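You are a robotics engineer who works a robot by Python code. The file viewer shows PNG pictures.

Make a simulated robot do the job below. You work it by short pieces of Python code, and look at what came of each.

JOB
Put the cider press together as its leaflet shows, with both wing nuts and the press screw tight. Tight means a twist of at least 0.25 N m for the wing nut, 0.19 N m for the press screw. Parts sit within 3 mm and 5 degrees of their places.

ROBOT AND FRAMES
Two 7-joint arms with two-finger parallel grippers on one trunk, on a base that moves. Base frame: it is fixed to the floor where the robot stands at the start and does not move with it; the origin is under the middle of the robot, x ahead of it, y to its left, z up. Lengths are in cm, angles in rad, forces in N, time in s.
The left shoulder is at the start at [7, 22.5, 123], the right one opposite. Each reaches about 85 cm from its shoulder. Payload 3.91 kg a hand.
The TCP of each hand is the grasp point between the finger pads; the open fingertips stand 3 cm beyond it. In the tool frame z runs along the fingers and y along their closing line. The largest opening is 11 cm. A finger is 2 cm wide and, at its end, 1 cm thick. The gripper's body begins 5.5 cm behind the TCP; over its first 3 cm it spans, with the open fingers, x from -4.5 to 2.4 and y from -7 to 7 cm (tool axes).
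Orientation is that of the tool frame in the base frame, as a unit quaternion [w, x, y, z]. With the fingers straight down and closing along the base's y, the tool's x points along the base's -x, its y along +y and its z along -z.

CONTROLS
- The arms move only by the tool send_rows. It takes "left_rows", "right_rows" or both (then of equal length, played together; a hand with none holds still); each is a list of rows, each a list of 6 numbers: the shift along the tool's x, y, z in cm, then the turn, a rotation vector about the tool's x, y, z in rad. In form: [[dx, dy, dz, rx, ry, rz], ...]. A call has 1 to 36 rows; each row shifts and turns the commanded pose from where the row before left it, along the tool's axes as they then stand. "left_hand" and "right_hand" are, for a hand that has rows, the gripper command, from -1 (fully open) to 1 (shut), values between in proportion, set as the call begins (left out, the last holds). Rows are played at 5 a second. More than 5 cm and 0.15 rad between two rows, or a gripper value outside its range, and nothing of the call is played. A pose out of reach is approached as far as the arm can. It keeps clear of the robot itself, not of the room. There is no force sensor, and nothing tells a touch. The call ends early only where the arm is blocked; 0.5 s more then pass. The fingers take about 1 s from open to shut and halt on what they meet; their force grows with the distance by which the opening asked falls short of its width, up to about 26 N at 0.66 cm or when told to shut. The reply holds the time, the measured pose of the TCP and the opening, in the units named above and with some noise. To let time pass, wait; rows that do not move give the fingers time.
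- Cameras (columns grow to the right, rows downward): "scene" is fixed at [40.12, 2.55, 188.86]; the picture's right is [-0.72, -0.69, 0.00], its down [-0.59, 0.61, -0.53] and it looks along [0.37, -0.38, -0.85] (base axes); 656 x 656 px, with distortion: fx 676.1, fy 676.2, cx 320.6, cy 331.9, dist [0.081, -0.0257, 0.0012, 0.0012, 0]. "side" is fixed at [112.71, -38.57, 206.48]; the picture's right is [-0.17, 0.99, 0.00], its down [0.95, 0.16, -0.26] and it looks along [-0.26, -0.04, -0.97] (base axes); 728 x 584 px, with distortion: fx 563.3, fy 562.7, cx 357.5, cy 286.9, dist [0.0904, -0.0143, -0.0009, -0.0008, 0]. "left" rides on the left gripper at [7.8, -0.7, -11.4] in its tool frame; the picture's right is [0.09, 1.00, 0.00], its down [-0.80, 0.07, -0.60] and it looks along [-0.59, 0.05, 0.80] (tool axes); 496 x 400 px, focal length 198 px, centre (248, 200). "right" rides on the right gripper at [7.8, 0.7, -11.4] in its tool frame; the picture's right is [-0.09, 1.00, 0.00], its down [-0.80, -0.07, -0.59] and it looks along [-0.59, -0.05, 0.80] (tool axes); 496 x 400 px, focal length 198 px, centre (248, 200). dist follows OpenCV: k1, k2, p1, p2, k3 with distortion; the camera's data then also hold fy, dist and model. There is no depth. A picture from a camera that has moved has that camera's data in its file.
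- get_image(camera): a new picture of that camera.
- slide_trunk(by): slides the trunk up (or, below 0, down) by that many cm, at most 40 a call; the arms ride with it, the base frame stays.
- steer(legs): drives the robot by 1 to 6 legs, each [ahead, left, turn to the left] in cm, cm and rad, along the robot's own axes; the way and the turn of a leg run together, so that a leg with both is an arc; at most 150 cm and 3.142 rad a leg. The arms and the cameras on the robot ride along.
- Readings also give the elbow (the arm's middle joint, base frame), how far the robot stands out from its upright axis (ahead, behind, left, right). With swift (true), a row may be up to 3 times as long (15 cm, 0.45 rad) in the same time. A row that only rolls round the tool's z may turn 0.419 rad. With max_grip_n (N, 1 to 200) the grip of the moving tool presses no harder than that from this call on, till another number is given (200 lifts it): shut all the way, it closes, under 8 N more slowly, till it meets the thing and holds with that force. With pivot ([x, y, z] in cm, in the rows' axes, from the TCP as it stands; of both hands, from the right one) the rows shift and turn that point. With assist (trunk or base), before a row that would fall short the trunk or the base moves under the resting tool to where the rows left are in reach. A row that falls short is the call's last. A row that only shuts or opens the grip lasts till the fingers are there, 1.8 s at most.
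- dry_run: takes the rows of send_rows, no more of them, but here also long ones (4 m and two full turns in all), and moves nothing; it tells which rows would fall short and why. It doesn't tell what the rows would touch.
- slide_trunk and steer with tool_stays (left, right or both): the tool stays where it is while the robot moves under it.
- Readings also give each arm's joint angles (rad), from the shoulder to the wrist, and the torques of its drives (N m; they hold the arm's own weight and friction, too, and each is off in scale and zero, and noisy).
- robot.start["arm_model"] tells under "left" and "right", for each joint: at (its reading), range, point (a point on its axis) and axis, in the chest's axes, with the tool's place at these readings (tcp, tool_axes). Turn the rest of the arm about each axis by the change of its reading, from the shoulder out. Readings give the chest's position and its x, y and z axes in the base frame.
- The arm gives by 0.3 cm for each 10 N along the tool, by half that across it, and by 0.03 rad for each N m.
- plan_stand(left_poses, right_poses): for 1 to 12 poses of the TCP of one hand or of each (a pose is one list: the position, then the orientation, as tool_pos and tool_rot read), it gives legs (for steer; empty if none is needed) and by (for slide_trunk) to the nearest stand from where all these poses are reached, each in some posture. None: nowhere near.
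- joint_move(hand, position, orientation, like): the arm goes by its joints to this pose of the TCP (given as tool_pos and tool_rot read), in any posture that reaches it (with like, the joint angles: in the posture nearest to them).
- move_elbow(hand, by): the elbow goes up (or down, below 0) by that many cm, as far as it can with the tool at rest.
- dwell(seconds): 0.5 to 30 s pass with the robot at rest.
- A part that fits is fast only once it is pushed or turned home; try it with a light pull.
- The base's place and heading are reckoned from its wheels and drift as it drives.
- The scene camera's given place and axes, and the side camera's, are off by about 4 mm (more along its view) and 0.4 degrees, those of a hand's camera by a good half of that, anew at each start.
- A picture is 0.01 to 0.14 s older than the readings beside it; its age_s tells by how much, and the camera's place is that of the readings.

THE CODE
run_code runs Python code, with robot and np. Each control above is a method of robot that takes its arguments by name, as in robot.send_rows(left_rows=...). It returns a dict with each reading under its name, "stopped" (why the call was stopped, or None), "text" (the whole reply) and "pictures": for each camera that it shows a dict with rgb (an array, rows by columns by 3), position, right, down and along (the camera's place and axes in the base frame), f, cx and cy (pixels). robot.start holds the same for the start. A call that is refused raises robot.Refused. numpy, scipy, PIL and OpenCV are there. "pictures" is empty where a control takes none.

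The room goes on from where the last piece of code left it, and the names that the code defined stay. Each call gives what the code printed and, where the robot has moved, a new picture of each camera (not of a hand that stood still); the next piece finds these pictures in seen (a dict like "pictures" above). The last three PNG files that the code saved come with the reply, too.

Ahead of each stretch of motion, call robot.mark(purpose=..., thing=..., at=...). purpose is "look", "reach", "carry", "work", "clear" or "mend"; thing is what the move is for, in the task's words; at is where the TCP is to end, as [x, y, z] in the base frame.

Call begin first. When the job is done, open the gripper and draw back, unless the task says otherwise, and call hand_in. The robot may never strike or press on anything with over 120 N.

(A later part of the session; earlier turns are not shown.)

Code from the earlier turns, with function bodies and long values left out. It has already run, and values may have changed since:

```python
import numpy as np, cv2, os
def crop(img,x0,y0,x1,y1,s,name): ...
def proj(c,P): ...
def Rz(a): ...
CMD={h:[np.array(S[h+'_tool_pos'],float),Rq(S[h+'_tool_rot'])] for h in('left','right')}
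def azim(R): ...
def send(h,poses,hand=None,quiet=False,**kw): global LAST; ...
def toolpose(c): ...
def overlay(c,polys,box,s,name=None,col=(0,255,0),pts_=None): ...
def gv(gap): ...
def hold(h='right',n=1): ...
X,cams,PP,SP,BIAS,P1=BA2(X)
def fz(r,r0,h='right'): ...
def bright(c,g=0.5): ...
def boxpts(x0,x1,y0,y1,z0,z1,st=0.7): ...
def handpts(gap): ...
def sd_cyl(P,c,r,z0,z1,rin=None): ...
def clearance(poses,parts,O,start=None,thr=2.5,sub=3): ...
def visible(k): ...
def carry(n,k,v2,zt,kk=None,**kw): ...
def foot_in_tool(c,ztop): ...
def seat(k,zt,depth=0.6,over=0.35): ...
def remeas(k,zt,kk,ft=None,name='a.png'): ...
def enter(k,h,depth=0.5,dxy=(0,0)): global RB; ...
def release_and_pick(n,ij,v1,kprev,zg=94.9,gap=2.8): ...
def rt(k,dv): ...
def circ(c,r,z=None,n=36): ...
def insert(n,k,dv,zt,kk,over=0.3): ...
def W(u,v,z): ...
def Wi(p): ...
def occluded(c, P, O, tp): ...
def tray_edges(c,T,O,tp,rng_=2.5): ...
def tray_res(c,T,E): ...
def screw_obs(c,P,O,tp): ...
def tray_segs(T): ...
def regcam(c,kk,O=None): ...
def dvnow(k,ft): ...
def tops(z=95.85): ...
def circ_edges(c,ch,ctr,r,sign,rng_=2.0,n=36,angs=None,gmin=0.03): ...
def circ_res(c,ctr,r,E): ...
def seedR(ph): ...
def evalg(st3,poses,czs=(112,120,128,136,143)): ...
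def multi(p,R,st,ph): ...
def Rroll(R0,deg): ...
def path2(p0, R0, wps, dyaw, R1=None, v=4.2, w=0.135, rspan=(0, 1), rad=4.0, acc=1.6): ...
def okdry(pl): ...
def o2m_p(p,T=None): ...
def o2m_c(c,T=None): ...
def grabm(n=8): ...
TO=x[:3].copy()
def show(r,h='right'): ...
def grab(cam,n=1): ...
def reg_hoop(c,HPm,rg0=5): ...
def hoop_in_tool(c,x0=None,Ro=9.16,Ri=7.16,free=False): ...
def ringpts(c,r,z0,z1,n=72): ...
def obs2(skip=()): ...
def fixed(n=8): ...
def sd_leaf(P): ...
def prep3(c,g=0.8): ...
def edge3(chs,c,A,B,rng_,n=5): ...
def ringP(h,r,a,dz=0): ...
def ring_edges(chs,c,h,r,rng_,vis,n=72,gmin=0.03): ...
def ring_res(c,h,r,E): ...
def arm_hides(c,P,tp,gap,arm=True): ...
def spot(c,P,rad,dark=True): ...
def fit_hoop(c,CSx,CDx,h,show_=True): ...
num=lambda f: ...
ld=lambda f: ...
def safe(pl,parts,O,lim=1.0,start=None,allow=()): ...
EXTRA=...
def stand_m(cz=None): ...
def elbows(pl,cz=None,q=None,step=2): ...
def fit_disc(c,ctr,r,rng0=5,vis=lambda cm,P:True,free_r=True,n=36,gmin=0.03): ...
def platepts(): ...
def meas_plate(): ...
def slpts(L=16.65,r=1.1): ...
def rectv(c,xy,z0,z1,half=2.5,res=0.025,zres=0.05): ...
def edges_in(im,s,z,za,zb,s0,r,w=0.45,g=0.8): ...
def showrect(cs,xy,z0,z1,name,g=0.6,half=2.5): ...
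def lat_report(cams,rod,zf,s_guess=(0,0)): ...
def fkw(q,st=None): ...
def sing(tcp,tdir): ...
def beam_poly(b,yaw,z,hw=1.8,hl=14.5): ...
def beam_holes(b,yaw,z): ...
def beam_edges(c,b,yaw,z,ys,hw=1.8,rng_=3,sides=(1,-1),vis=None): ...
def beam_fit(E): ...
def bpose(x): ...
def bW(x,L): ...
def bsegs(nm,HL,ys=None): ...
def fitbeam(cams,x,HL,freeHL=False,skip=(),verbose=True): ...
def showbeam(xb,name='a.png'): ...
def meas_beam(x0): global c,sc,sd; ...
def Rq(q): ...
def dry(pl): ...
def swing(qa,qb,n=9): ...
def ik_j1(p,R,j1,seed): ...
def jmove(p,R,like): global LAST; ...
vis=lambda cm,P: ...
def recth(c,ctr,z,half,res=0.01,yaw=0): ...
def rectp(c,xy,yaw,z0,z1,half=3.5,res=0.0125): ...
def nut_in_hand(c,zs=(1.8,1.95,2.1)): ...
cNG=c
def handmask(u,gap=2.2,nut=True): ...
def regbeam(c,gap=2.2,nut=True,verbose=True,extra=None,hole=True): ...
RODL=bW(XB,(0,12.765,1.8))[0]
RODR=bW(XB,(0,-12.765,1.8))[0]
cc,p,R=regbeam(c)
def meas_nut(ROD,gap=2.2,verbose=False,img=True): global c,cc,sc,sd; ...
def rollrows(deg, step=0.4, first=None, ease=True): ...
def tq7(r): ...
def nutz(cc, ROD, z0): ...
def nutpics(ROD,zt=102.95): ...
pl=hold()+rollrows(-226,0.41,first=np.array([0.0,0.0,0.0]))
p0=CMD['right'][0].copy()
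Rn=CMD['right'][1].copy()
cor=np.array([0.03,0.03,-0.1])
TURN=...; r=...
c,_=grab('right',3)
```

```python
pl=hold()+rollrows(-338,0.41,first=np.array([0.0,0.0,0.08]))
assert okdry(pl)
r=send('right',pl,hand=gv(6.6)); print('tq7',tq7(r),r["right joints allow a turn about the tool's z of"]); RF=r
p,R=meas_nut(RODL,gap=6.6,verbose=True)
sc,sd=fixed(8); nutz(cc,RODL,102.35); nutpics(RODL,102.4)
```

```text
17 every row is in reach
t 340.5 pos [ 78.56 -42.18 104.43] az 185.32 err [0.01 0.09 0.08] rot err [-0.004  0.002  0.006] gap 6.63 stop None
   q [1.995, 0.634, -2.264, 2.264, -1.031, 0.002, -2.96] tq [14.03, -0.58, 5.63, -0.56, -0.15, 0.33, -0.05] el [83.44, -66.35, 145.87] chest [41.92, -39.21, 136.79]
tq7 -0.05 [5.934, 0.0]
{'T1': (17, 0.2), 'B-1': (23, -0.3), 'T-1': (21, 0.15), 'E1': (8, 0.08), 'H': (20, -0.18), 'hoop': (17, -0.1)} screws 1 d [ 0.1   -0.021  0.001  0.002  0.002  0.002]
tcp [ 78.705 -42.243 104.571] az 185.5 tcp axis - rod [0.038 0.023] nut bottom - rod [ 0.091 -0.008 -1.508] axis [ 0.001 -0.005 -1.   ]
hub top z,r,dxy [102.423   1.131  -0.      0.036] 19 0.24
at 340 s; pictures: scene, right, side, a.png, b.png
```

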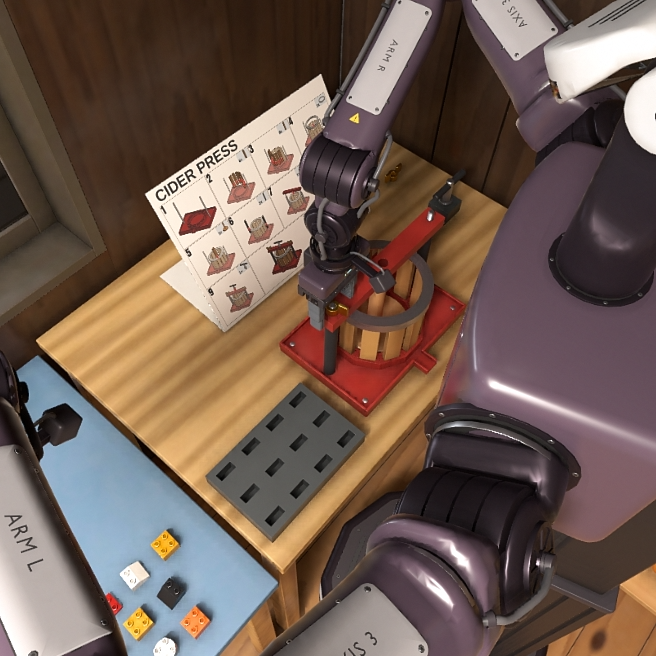

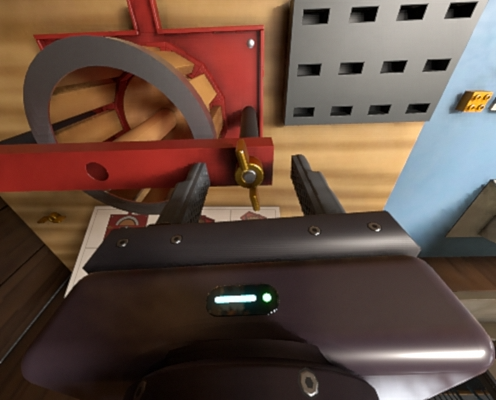

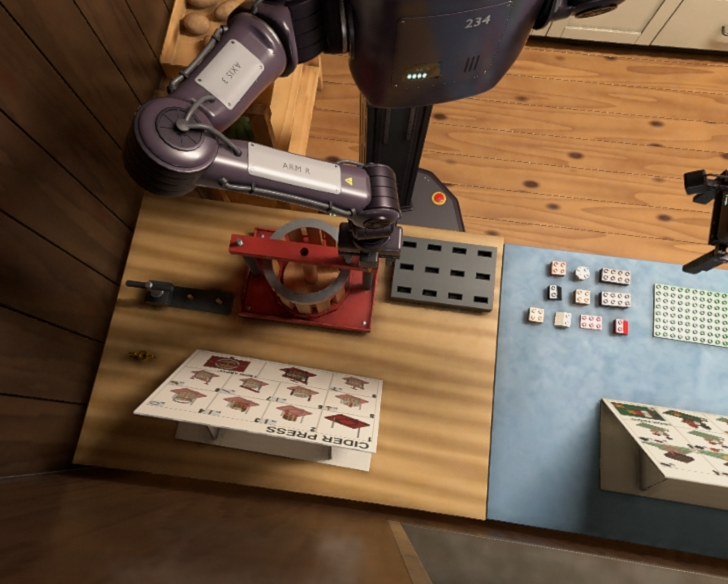

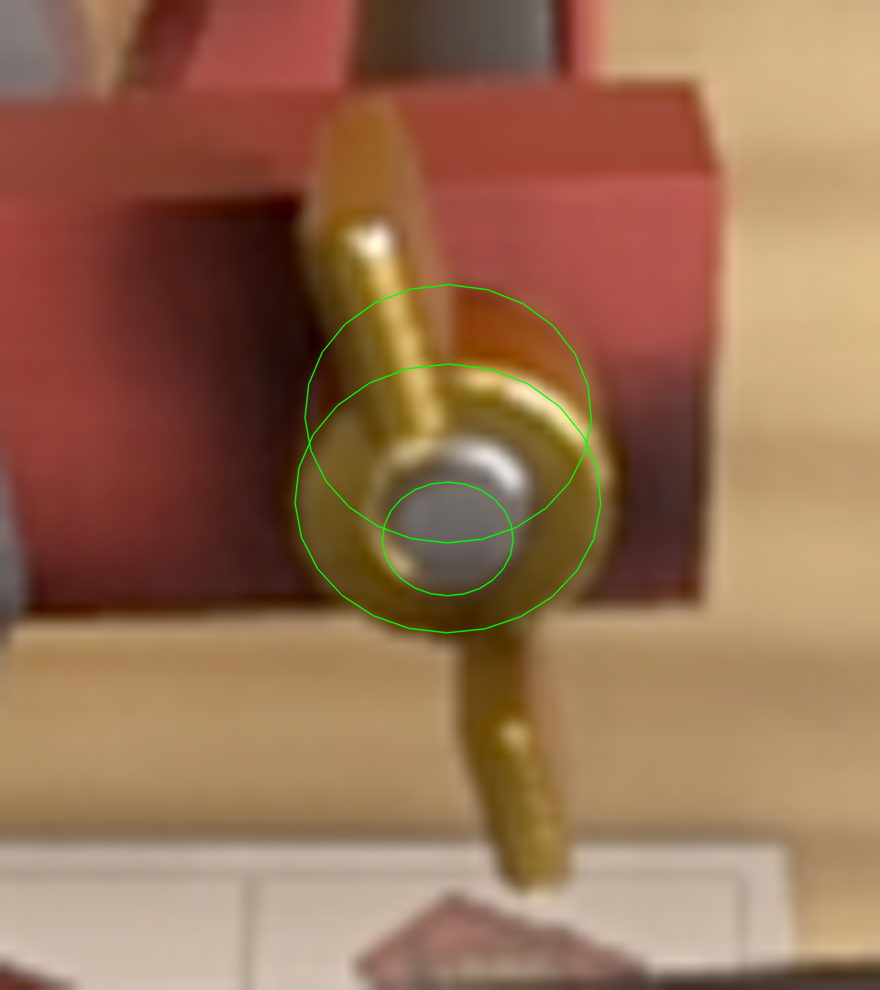

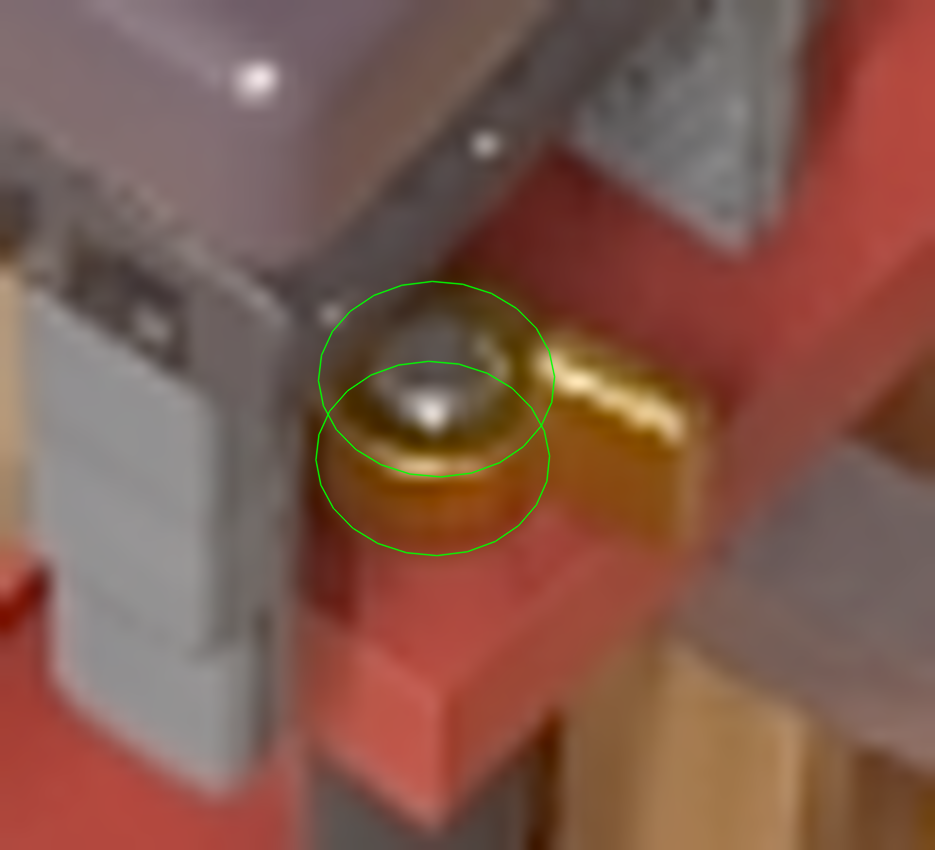

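```python
p0=CMD['right'][0].copy(); Rn=CMD['right'][1].copy(); cor=np.array([-0.02,0.0,-0.12])
r=send('right',[(p0+cor,Rn)]*4,hand=1.0); print('tq7',tq7(r)); assert r['right_finger_gap']<2.4
c,_=grab('right',3); crop(bright(c,0.7)['rgb'],200,125,300,225,8,'b.png')
for st_ in (36,)*9:
    r=send('right',rollrows(st_,0.32,ease=False),quiet=True); TURN+=st_; print(TURN,'tq7',tq7(r),'az',round(azim(Rz(TO[2])@Rq(r['right_tool_rot']))-azim(CMD['right'][1]),2),'gap',r['right_finger_gap'],r["right joints allow a turn about the tool's z of"],r['right_joint torques'])
    if tq7(r)>0.1: break
c,_=grab('right',3); crop(bright(c,0.7)['rgb'],200,125,300,225,8,'a.png')
```

```text
t 341.5 pos [ 78.49 -42.21 104.25] az 184.98 err [-0.04  0.06  0.02] rot err [ 0.    -0.002 -0.   ] gap 2.08 stop None
   q [1.988, 0.637, -2.269, 2.265, -1.025, -0.016, -2.957] tq [13.86, -0.88, 4.8, 0.03, -0.31, 0.22, -0.13] el [83.4, -66.38, 145.65] chest [41.9, -39.19, 136.79]
tq7 -0.13
1273.0 tq7 -0.06 az -0.02 gap 2.09 [5.411, -0.698] [14.42, -0.35, 5.53, -1.25, -0.35, -0.21, -0.06]
1309.0 tq7 -0.08 az -0.11 gap 2.09 [4.712, -1.396] [15.59, -1.12, 6.9, -0.53, -0.08, 0.01, -0.08]
1345.0 tq7 -0.02 az 0.13 gap 2.08 [4.189, -1.92] [14.4, -0.28, 6.25, -1.69, -0.23, -0.1, -0.02]
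1381.0 tq7 -0.05 az -0.2 gap 2.05 [3.491, -2.618] [14.89, -0.38, 6.28, -1.1, -0.55, -0.25, -0.05]
1417.0 tq7 -0.07 az -0.25 gap 1.96 [2.793, -3.142] [15.6, -0.57, 6.33, -0.3, -1.0, 0.13, -0.07]
1453.0 tq7 0.03 az -0.16 gap 1.96 [2.269, -3.84] [14.47, -0.35, 6.47, -1.4, -0.71, -0.1, 0.03]
1489.0 tq7 0.3 az 0.56 gap 2.11 [1.571, -4.538] [13.22, -1.1, 6.12, 0.11, -0.11, 0.58, 0.3]
at 348 s; pictures: scene, right, side, b.png, a.png
```

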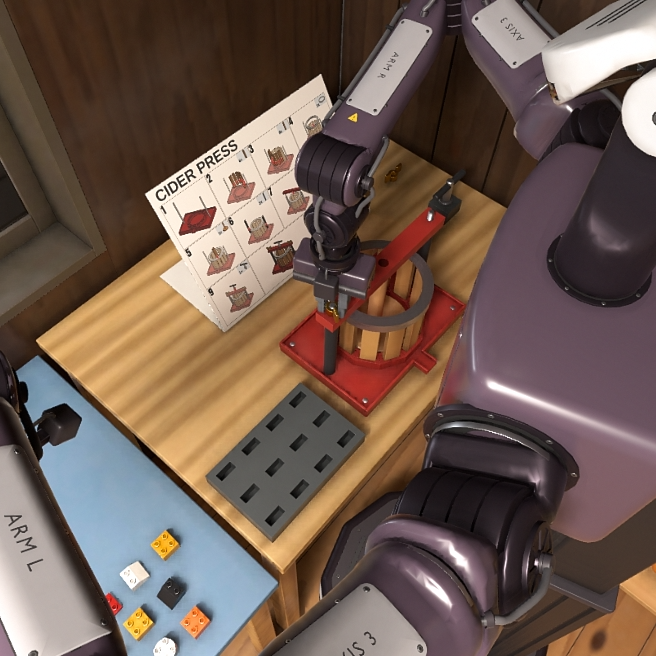

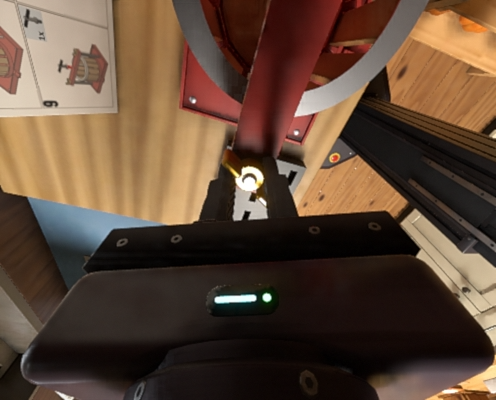

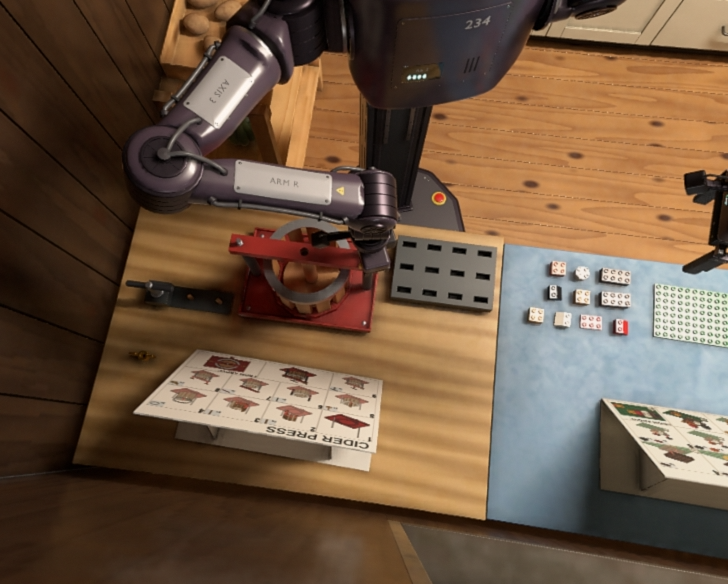

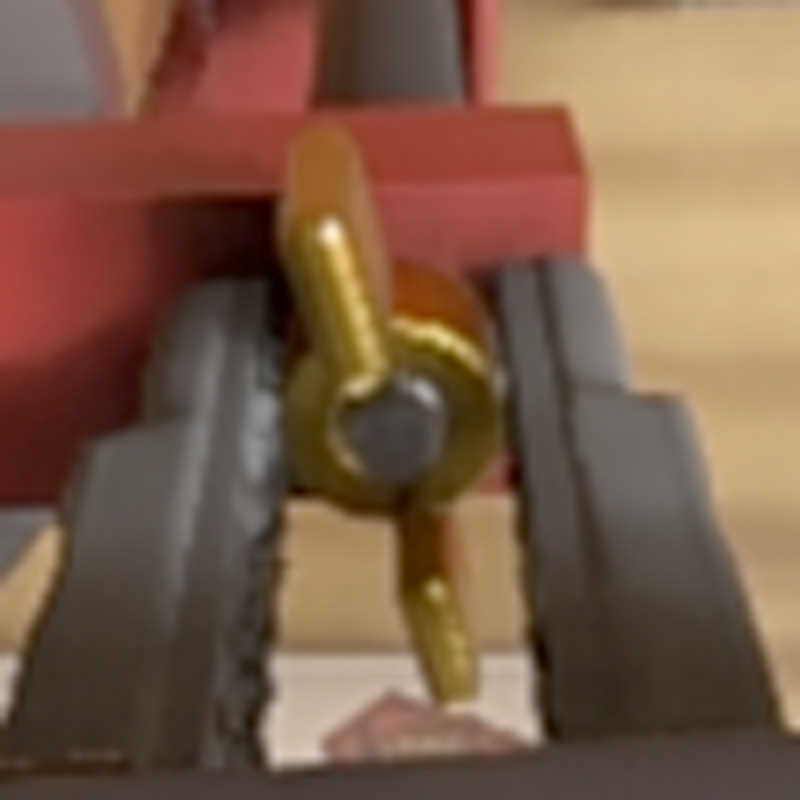

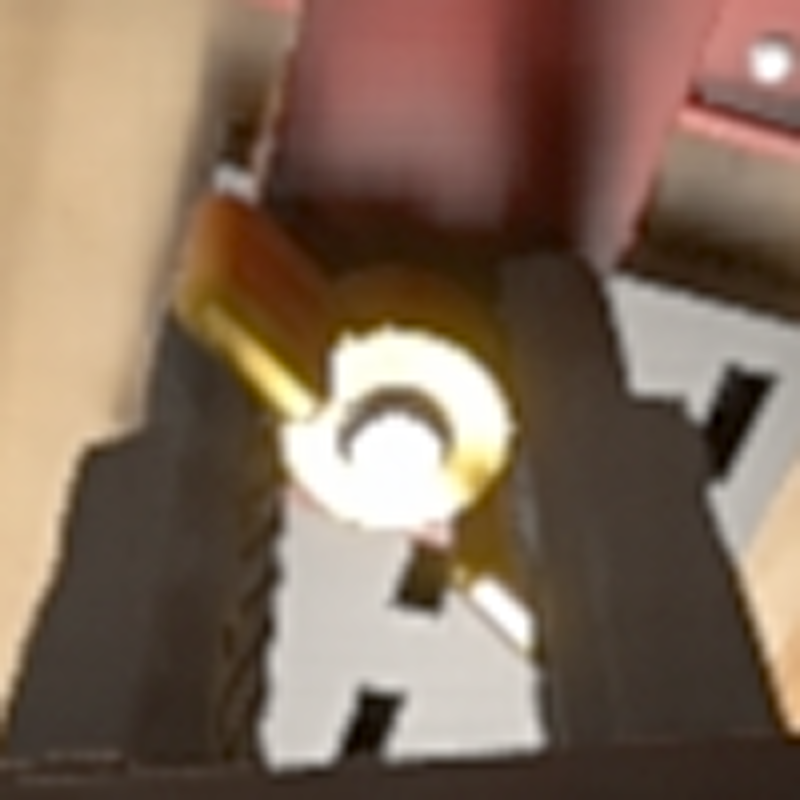

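```python
cA=c
def azerr(r): return round((azim(Rz(TO[2])@Rq(r['right_tool_rot']))-azim(CMD['right'][1])+180)%360-180,2)
r=send('right',rollrows(5,0.05,ease=False),quiet=True); TURN+=5; print(TURN,'tq7',tq7(r),'az',azerr(r),'gap',r['right_finger_gap'],r['right_joint torques'])
c,_=grab('right',4); crop(np.hstack([bright(cA,0.7)['rgb'][125:225,200:300],bright(c,0.7)['rgb'][125:225,200:300]]),0,0,200,100,6,'a.png')
```

```text
1494.0 tq7 0.53 az 1.01 gap 2.14 [12.74, -0.28, 6.45, 0.72, 0.41, 1.02, 0.53]
at 349 s; pictures: scene, right, side, a.png
```

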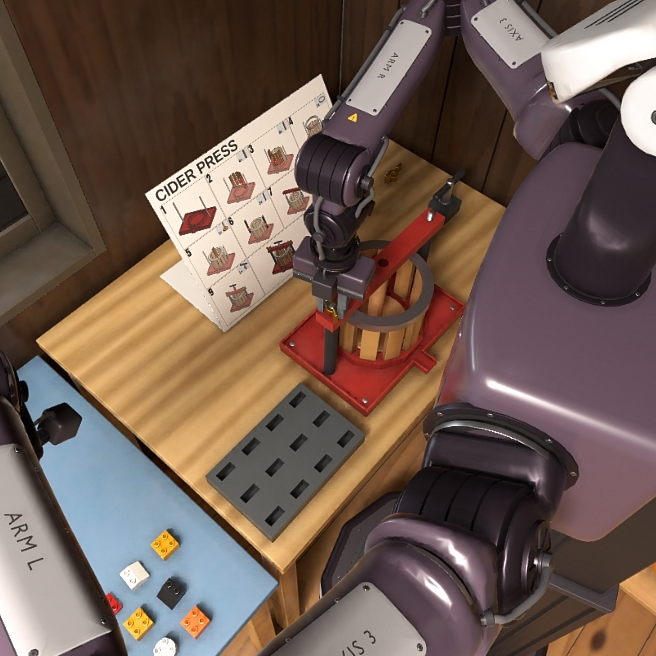

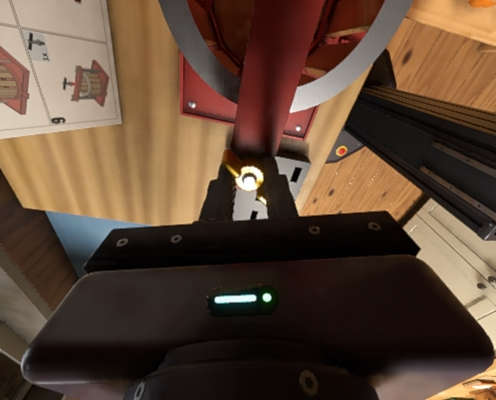

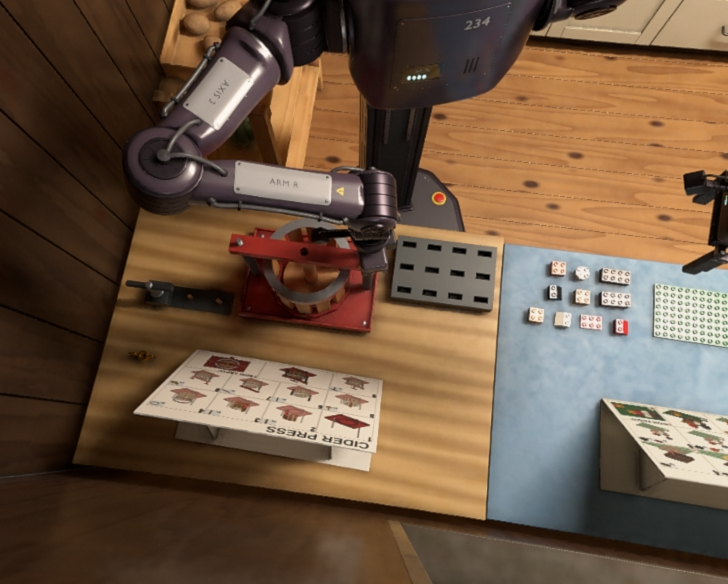

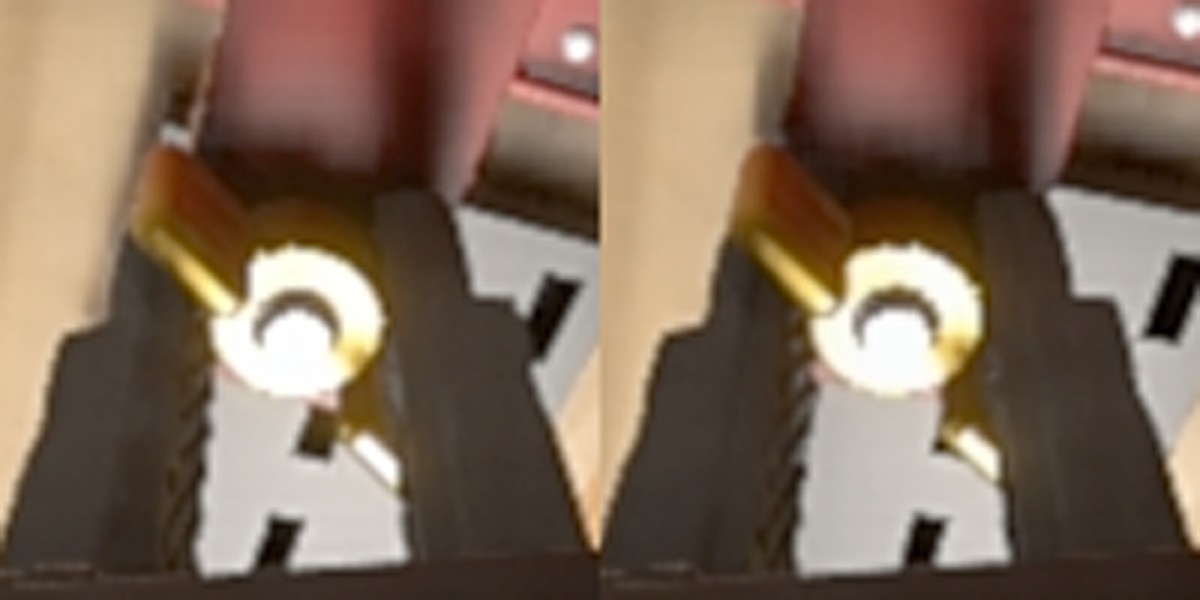

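```python
EXTRA['nutL']=lambda P:sd_cyl(P,RODL,2.7,101.1,103.6)
p0=CMD['right'][0].copy(); R0=CMD['right'][1].copy(); az0=azim(R0); print(az0)
nR=np.array(P1['nutR']); hov=np.array([nR[0]-0.15,nR[1]-0.3,95.0])
pl1=path2(p0,R0,[(p0[0],p0[1],109.5),(97,-84,108),(hov[0],hov[1],103),hov],452-az0,v=4.0,w=0.146,rad=[2.2,10,4],rspan=(0.07,0.92))
O=obs2(['sl1','sl2'])
print(len(pl1),clearance(pl1,handpts(4.6),O,None,3.5,3)); okdry(pl1); elbows(pl1,136.7,step=3)
print(clearance([(hov-[0,0,11.9],pl1[-1][1])],handpts(4.6),O,pl1[-1],4,12))
for z in (126,128,130,132): 
    o=multi(hov-[0,0,11.9],pl1[-1][1],stand_m(z),452); print(z,round(o[1],2),np.round(o[0],2))
```

```text
288.00000000000006
25 {('fing', 'nutL'): (-0.51, 0), ('fing', 'beam'): (0.48, 0), ('fing', 'rodL'): (1.72, 0), ('fing', 'slL'): (2.74, 0)}
25 right hand would fall short: row 12, 13, 14, 15, 16, 17, 18, 19, 20, 21 (row 12: joint 3, 5 at its end (1 is at the shoulder); short by 0.8 cm and 0.052 rad; another posture of the arm reaches the last pose; with assist the robot looks for a place from which the rows are in reach)
margin,elbow [(0.27, 83, -68, 142), (0.21, 78, -76, 144), (0.16, 73, -82, 143), (0.06, 69, -84, 140), (-0.01, 67, -86, 138), (-0.03, 67, -86, 137), (0.05, 68, -85, 138), (0.04, 75, -81, 139), (0.09, 78, -78, 135), (0.09, 78, -78, 135)]
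{('fing', 'table'): (0.15, 0), ('cam', 'leaf'): (1.93, 0)}
126 0.11 [ 1.5   1.07 -2.45  0.76 -0.79  0.6  -2.89]
128 0.14 [ 1.41  1.03 -2.42  0.7  -0.74  0.63 -2.86]
130 0.17 [ 1.31  0.99 -2.39  0.62 -0.69  0.66 -2.83]
132 0.2 [ 1.2   0.94 -2.36  0.52 -0.63  0.71 -2.8 ]
at 349 s; pictures: scene, side
```

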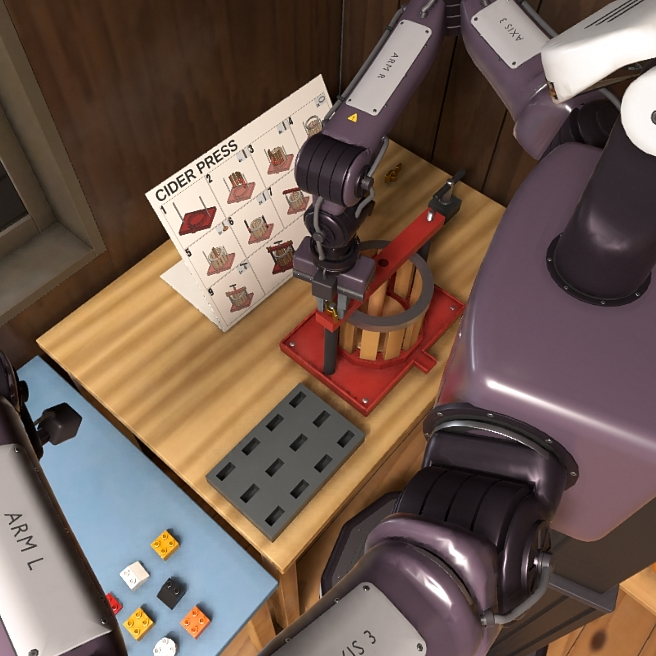

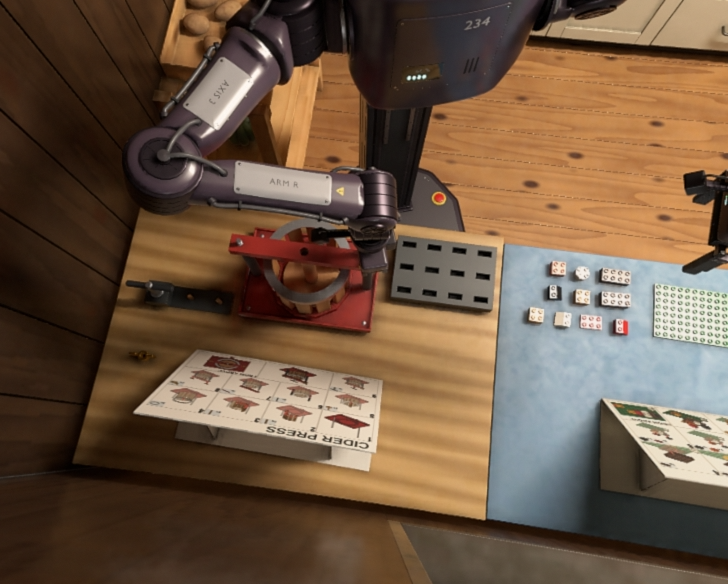

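```python
best=None
for w in ([(p0[0],p0[1],108.5),(89,-52,106),(96,-74,98),(hov[0],hov[1],97.5)],[(p0[0],p0[1],108.5),(90,-50,105),(96,-72,96.5),(hov[0],hov[1],96)]):
    pl1=path2(p0,R0,w+[hov],452-az0,v=4.0,w=0.146,rad=[2.0,6,10,1.5],rspan=(0.06,0.95))
    print(len(pl1),clearance(pl1,handpts(5.8),O,None,3.5,3)); ok=okdry(pl1); elbows(pl1,136.7,step=3)
    if ok and best is None: best=pl1
```

```text
24 {('fing', 'nutL'): (0.08, 0), ('fing', 'beam'): (0.75, 0), ('fing', 'rodL'): (2.32, 0), ('fing', 'slL'): (3.03, 0)}
24 every row is in reach
margin,elbow [(0.27, 83, -68, 142), (0.31, 80, -73, 145), (0.28, 78, -77, 143), (0.27, 75, -80, 140), (0.29, 73, -82, 139), (0.32, 72, -83, 138), (0.36, 72, -83, 137), (0.09, 76, -80, 137), (0.09, 78, -78, 135)]
24 {('fing', 'nutL'): (0.08, 0), ('fing', 'beam'): (0.75, 0), ('fing', 'rodL'): (2.32, 0), ('fing', 'slL'): (3.03, 0)}
24 every row is in reach
margin,elbow [(0.27, 83, -68, 142), (0.32, 80, -72, 145), (0.31, 79, -76, 142), (0.31, 77, -79, 140), (0.33, 75, -81, 138), (0.37, 73, -82, 137), (0.4, 73, -82, 136), (0.13, 76, -80, 137), (0.09, 78, -78, 135)]
at 349 s; pictures: scene, side
```

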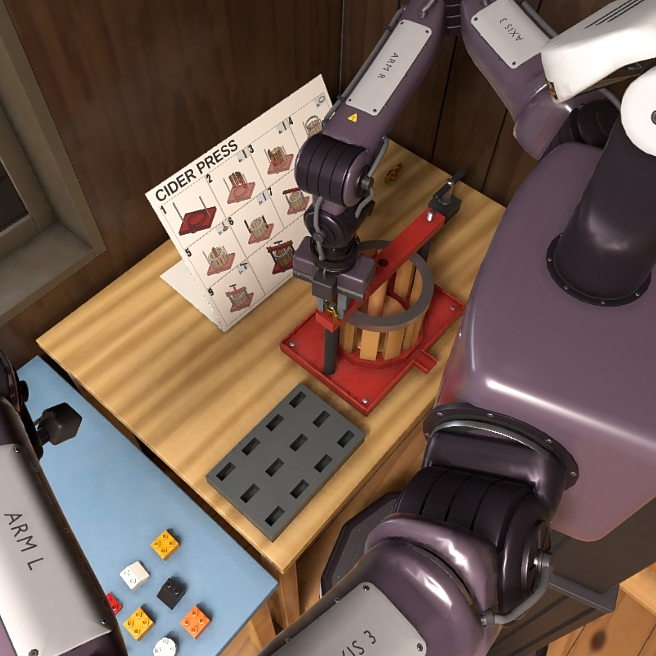

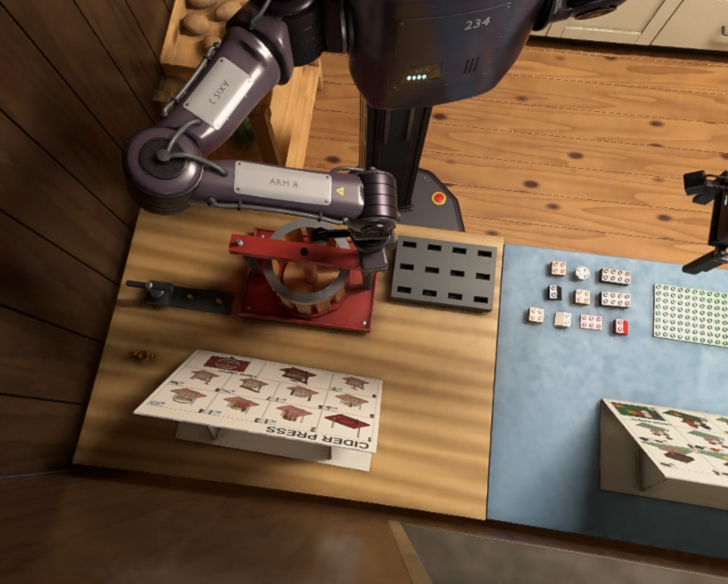

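```python
robot.mark(purpose='clear',thing='left wing nut',at=[78.5,-42.3,108.5])
r=send('right',hold(),hand=gv(5.8)); print('tq7',tq7(r)); assert r['right_finger_gap']>5.4
c,_=grab('right',4); cL_done=c; crop(bright(c,0.7)['rgb'],200,125,300,225,7,'b.png')
robot.mark(purpose='reach',thing='right wing nut',at=[102.45,-88.1,83.2])
assert okdry(best)
r=send('right',best); assert not r['stopped']
r=robot.slide_trunk(by=-7); LAST=r; CMD['right'][0][2]-=7; show(r,'right')
sc,sd=fixed(6); c,_=grab('right',8); p,R=toolpose(c); print(p)
for z in (81.1,81.25,81.4):
    o=fit_disc(c,np.r_[p[:2],z],0.52,rng0=3,n=24,gmin=0.02); print(z,'hole',o,'rel',o[0]-p)
u=proj(c,nR)[0]; overlay(bright(c,0.7),[circ(o[0],0.52,81.4,20)],(u[0]-40,u[1]-50,u[0]+40,u[1]+40),11,'a.png')
```

```text
t 349.6 pos [ 78.41 -42.26 104.33] az 288.03 err [-0.12  0.01  0.1 ] rot err [0.003 0.    0.001] gap 5.73 stop None
   q [1.747, 0.754, -1.991, 2.246, -1.253, -0.087, 1.473] tq [13.7, -0.07, 5.92, 0.56, -0.02, 0.16, 0.02] el [83.7, -68.51, 139.78] chest [42.08, -39.4, 136.54]
tq7 0.02
24 every row is in reach
t 355.5 pos [102.32 -88.42  95.07] az 92.07 err [ 0.03 -0.01  0.07] rot err [ 0.001 -0.001  0.001] gap 5.73 stop None
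   q [1.531, 1.14, -2.337, 0.81, -0.913, 0.506, -2.986] tq [13.95, 0.73, 3.27, -5.03, -0.14, 0.25, -0.1] el [77.57, -78.53, 135.16] chest [41.95, -39.37, 136.9]
t 357.0 pos [102.26 -88.4   87.97] az 91.91 err [-0.03  0.01 -0.03] rot err [ 0.001  0.001 -0.002] gap 5.73 stop None
   q [1.548, 1.141, -2.354, 0.82, -0.911, 0.506, -2.983] tq [12.86, 0.68, 3.48, -4.46, 0.05, 0.27, -0.04] el [77.48, -79.04, 127.72] chest [42.02, -39.51, 129.88]
[102.378 -88.456  88.092]
81.1 hole (array([102.327, -88.555,  81.1  ]), np.float64(0.43702400118255347), 20, np.float64(0.1963774935211447)) rel [-0.051 -0.099 -6.992]
81.25 hole (array([102.331, -88.493,  81.25 ]), np.float64(0.431832899649243), 20, np.float64(0.16710310093900754)) rel [-0.046 -0.037 -6.842]
81.4 hole (array([102.365, -88.434,  81.4  ]), np.float64(0.4153956001678829), 21, np.float64(0.12732554911753208)) rel [-0.013  0.022 -6.692]
at 357 s; pictures: scene, right, left, side, b.png, a.png
```

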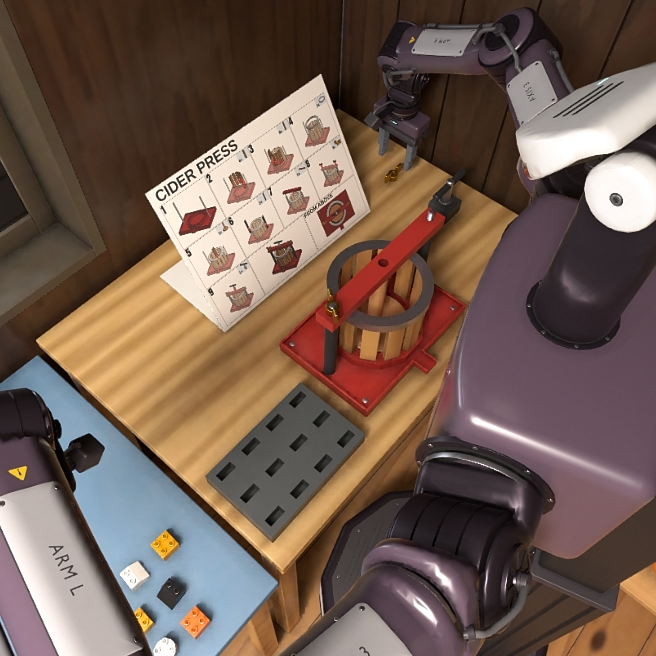

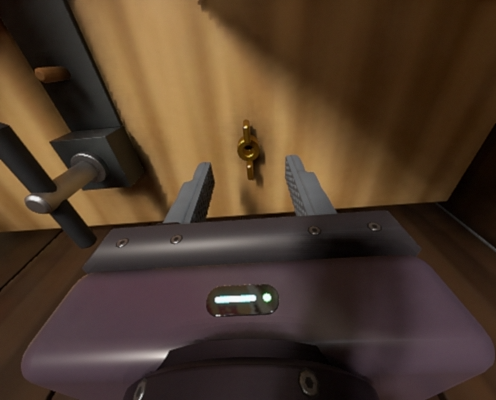

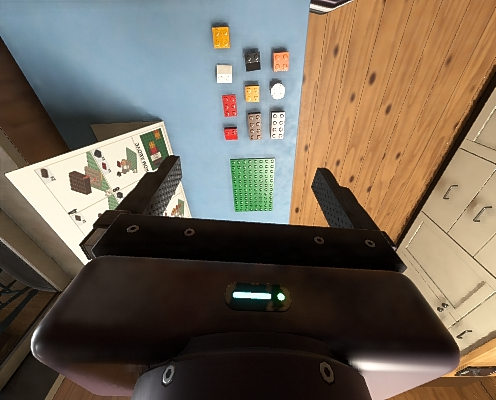

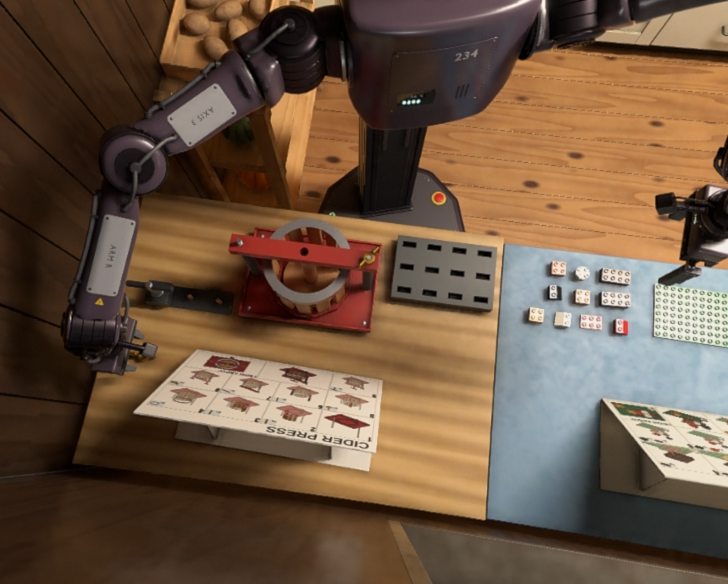

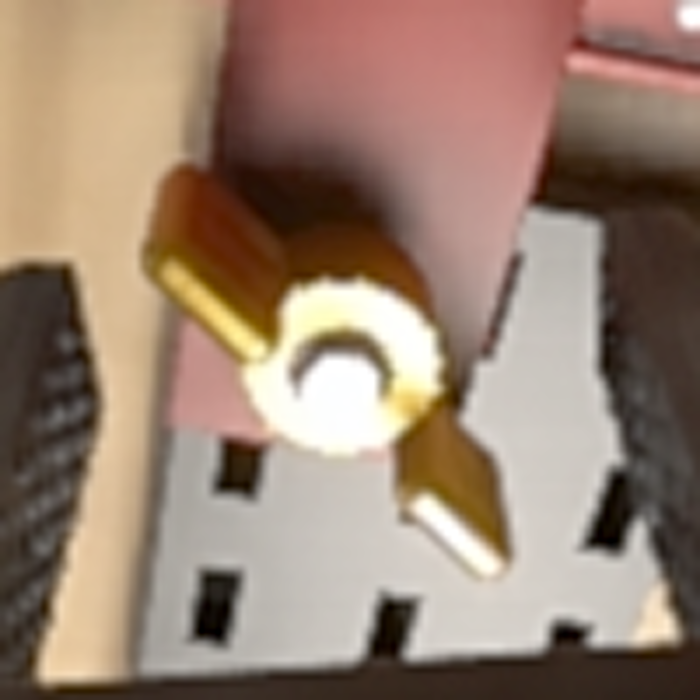

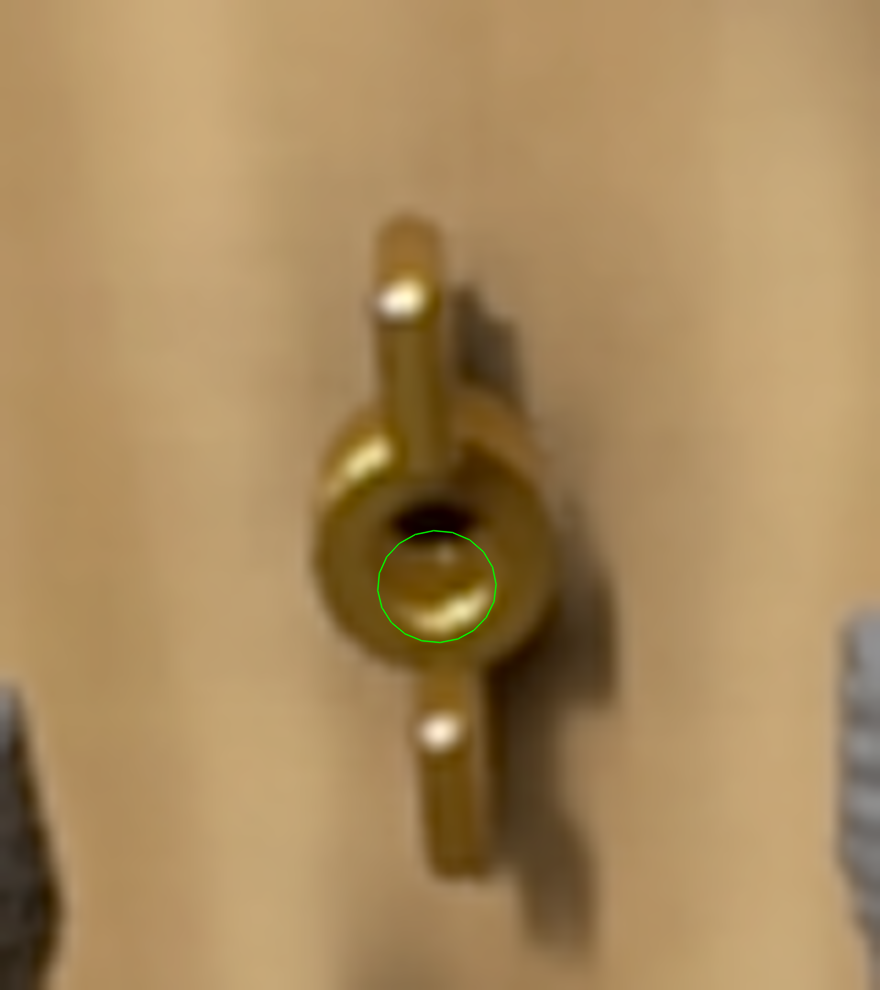

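```python
cS1=c
def hub_rim(c,ctr,rng0=3,free_r=False):
    far=lambda cm,P:((P[:2]-ctr[:2])@(ctr[:2]-cm['position'][:2])>-0.25*7.8) and abs(np.cross(np.r_[(ctr[:2]-cm['position'][:2])/7.8,0],np.r_[P[:2]-ctr[:2],0])[2])>0.42
    return fit_disc(c,ctr,1.1,rng0=rng0,vis=far,n=48,free_r=free_r,gmin=0.02)
for z in (81.05,81.2):
    o=hub_rim(c,np.r_[p[0]-0.03,p[1]+0.2,z]); print(z,o,'rel',o[0]-p,hub_rim(c,o[0],1.5,True)[1])
pG,RG=toolpose(cNG); o2=hub_rim(cNG,np.r_[pG[:2],pG[2]-1.97]); print('left nut in grip',o2,RG.T@(o2[0]-pG))
print(clearance([(CMD['right'][0]+[0,0.2,-4.9],CMD['right'][1])],handpts(4.0),O,None,4,6))
```

```text
81.05 (array([102.365, -88.318,  81.05 ]), np.float64(1.0999967573309637), 22, np.float64(0.10037983810933886)) rel [-0.013  0.138 -7.042] 1.0878882309082756
81.2 (array([102.369, -88.243,  81.2  ]), np.float64(1.0999885944187242), 22, np.float64(0.12057221900042339)) rel [-0.009  0.212 -6.892] 1.0793600555502445
left nut in grip (array([ 83.904, -23.023,  81.055]), np.float64(1.0999941994640883), 22, np.float64(0.1747665667131918)) [-0.09  -0.029  1.971]
{('fing', 'table'): (0.15, 0), ('cam', 'leaf'): (1.76, 0)}
at 357 s; pictures: none, as the robot has not moved
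```

```python
p0=CMD['right'][0].copy(); Rn=CMD['right'][1].copy(); cor=np.array([0.0,0.17,0]); r0=LAST
pl=[(p0+cor*0.6+[0,0,-0.8],Rn),(p0+cor+[0,0,-2.3],Rn),(p0+cor+[0,0,-3.7],Rn),(p0+cor+[0,0,-4.5],Rn),(p0+cor+[0,0,-4.8],Rn)]
safe(pl,handpts(5.8),obs2(['sl1','sl2','table']),lim=1.2)
r=send('right',pl,hand=gv(4.0)); RB=r; print('fz',fz(r,r0))
c,_=grab('right',6); p,R=toolpose(c); print(p)
for dz in (1.9,2.05,2.2):
    o=hub_rim(c,p+R@[0,0,dz]); print(dz,np.round(R.T@(o[0]-p),3),o[2],o[3])
overlay(bright(c,0.7),[circ(p,1.1,p[2]-2.05,20),circ(p,1.08,p[2]-3.25,20)],(200,115,300,225),9,'a.png')
```

```text
clearance {('cam', 'leaf'): (1.82, 4)}
5 every row is in reach
t 358.3 pos [102.33 -88.16  83.31] az 91.91 err [0.04 0.08 0.11] rot err [ 0.004  0.002 -0.002] gap 4.07 stop None
   q [1.344, 1.051, -2.318, 0.696, -0.764, 0.579, -2.897] tq [14.21, 3.57, 2.49, -5.43, 0.02, 0.2, -0.07] el [78.62, -77.22, 124.99] chest [42.03, -39.49, 129.88]
fz -4.7
[102.419 -88.251  83.292]
1.9 [0.092 0.015 1.9  ] 20 0.11552599510911396
2.05 [-0.013  0.006  2.05 ] 22 0.10542321926368493
2.2 [-0.117 -0.005  2.2  ] 23 0.10113726310572373
at 358 s; pictures: scene, right, side, a.png
```

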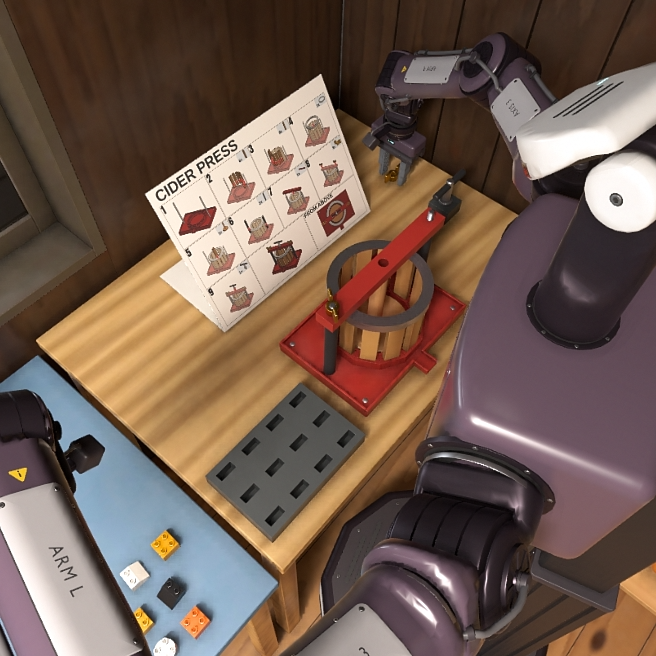

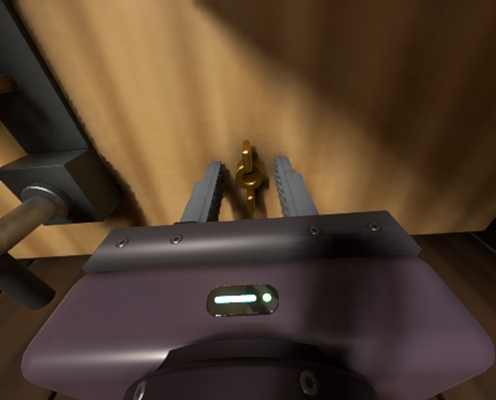

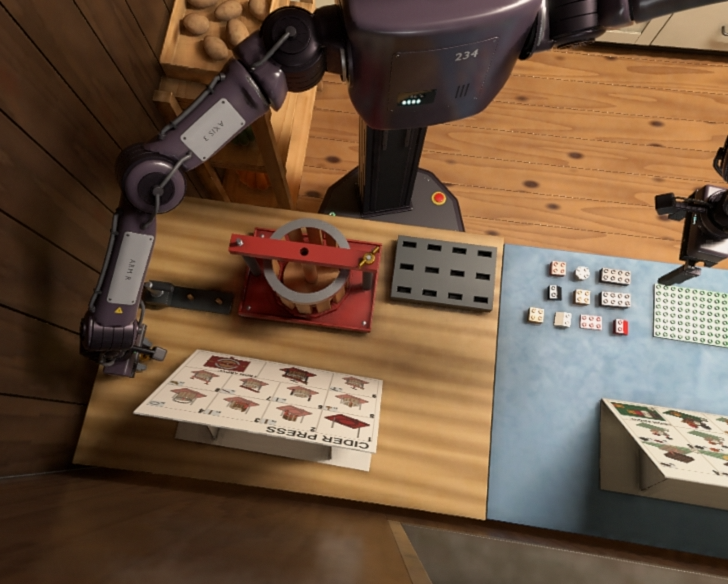

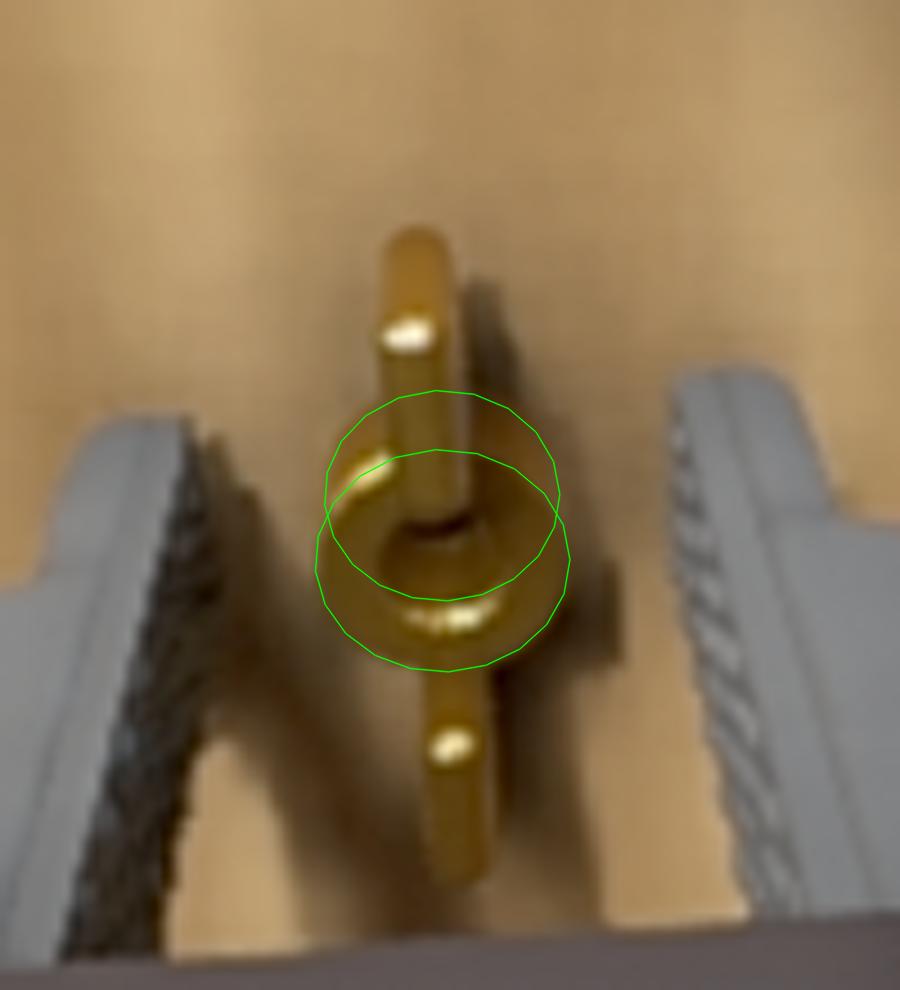

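```python
p0=CMD['right'][0].copy()
r=send('right',[(p0+[0,-0.03,-0.08],Rn)]*4,hand=1.0); print('fz',fz(r,RB)); assert 1.9<r['right_finger_gap']<2.3
c,_=grab('right',6); p,R=toolpose(c); print(p); cNG2=c
o=hub_rim(c,p+R@[0,0,2.03]); print(np.round(R.T@(o[0]-p),3),o[2],o[3])
parts=dict(handpts(2.2)); parts['nut']=np.vstack([boxpts(-2.65,2.65,-0.3,0.3,0.75,2.8),boxpts(-1.1,1.1,-1.1,1.1,1.9,3.25)])
O=obs2(['sl1','sl2','table'])
robot.mark(purpose='carry',thing='right wing nut',at=[79.58,-67.8,105.0])
r=robot.slide_trunk(by=12); LAST=r; CMD['right'][0][2]+=12; show(r,'right')
c,_=grab('right',4); p,R=toolpose(c); o=hub_rim(c,p+R@[0,0,2.03]); print(np.round(R.T@(o[0]-p),3),o[2],o[3])
p0=CMD['right'][0].copy(); e=np.array([RODR[0]-0.1,RODR[1]-0.3,106.75])
for daz in (38,33,28,22,15):
    pl=path2(p0,Rn,[(94,-83,103),(e[0]+1.2,e[1]-1.0,107.9),e],daz,v=3.8,rad=[8,1.5],rspan=(0.3,0.99))
    print(daz,end=' ')
    if okdry(pl+[(e-[0,0,2.4],pl[-1][1])]): break
print(clearance(pl,parts,O,None,3,3)); elbows(pl,141.9,step=2)
```

```text
t 359.9 pos [102.17 -88.38  83.03] az 91.91 err [-0.12 -0.11 -0.09] rot err [ 0.006  0.003 -0.002] gap 2.11 stop None
   q [1.335, 1.045, -2.32, 0.682, -0.759, 0.592, -2.897] tq [13.99, 3.2, 2.1, -5.67, 0.05, 0.34, -0.1] el [78.65, -76.86, 124.59] chest [42.03, -39.49, 129.87]
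fz 0.3
[102.433 -88.309  83.104]
[ 0.034 -0.015  2.03 ] 19 0.19455458699150846
t 362.0 pos [102.4  -88.26  95.03] az 91.91 err [ 0.11  0.01 -0.09] rot err [ 0.006  0.003 -0.002] gap 2.11 stop None
   q [1.335, 1.047, -2.314, 0.684, -0.764, 0.586, -2.901] tq [14.17, 3.93, 1.83, -5.69, -0.09, 0.2, -0.11] el [78.79, -76.75, 136.54] chest [42.05, -39.54, 141.67]
[ 0.104 -0.006  2.03 ] 19 0.25704855318521047
38 12 every row is in reach
{('nut', 'rodR'): (0.65, 10), ('fing', 'rodR'): (0.94, 10), ('nut', 'beam'): (2.38, 10), ('fing', 'beam'): (2.63, 10)}
margin,elbow [(0.16, 78, -77, 138), (0.11, 73, -82, 142), (0.01, 66, -86, 141), (0.33, 72, -78, 157), (0.22, 71, -76, 160), (0.21, 72, -76, 160), (0.21, 72, -76, 160)]
at 362 s; pictures: scene, right, left, side
```

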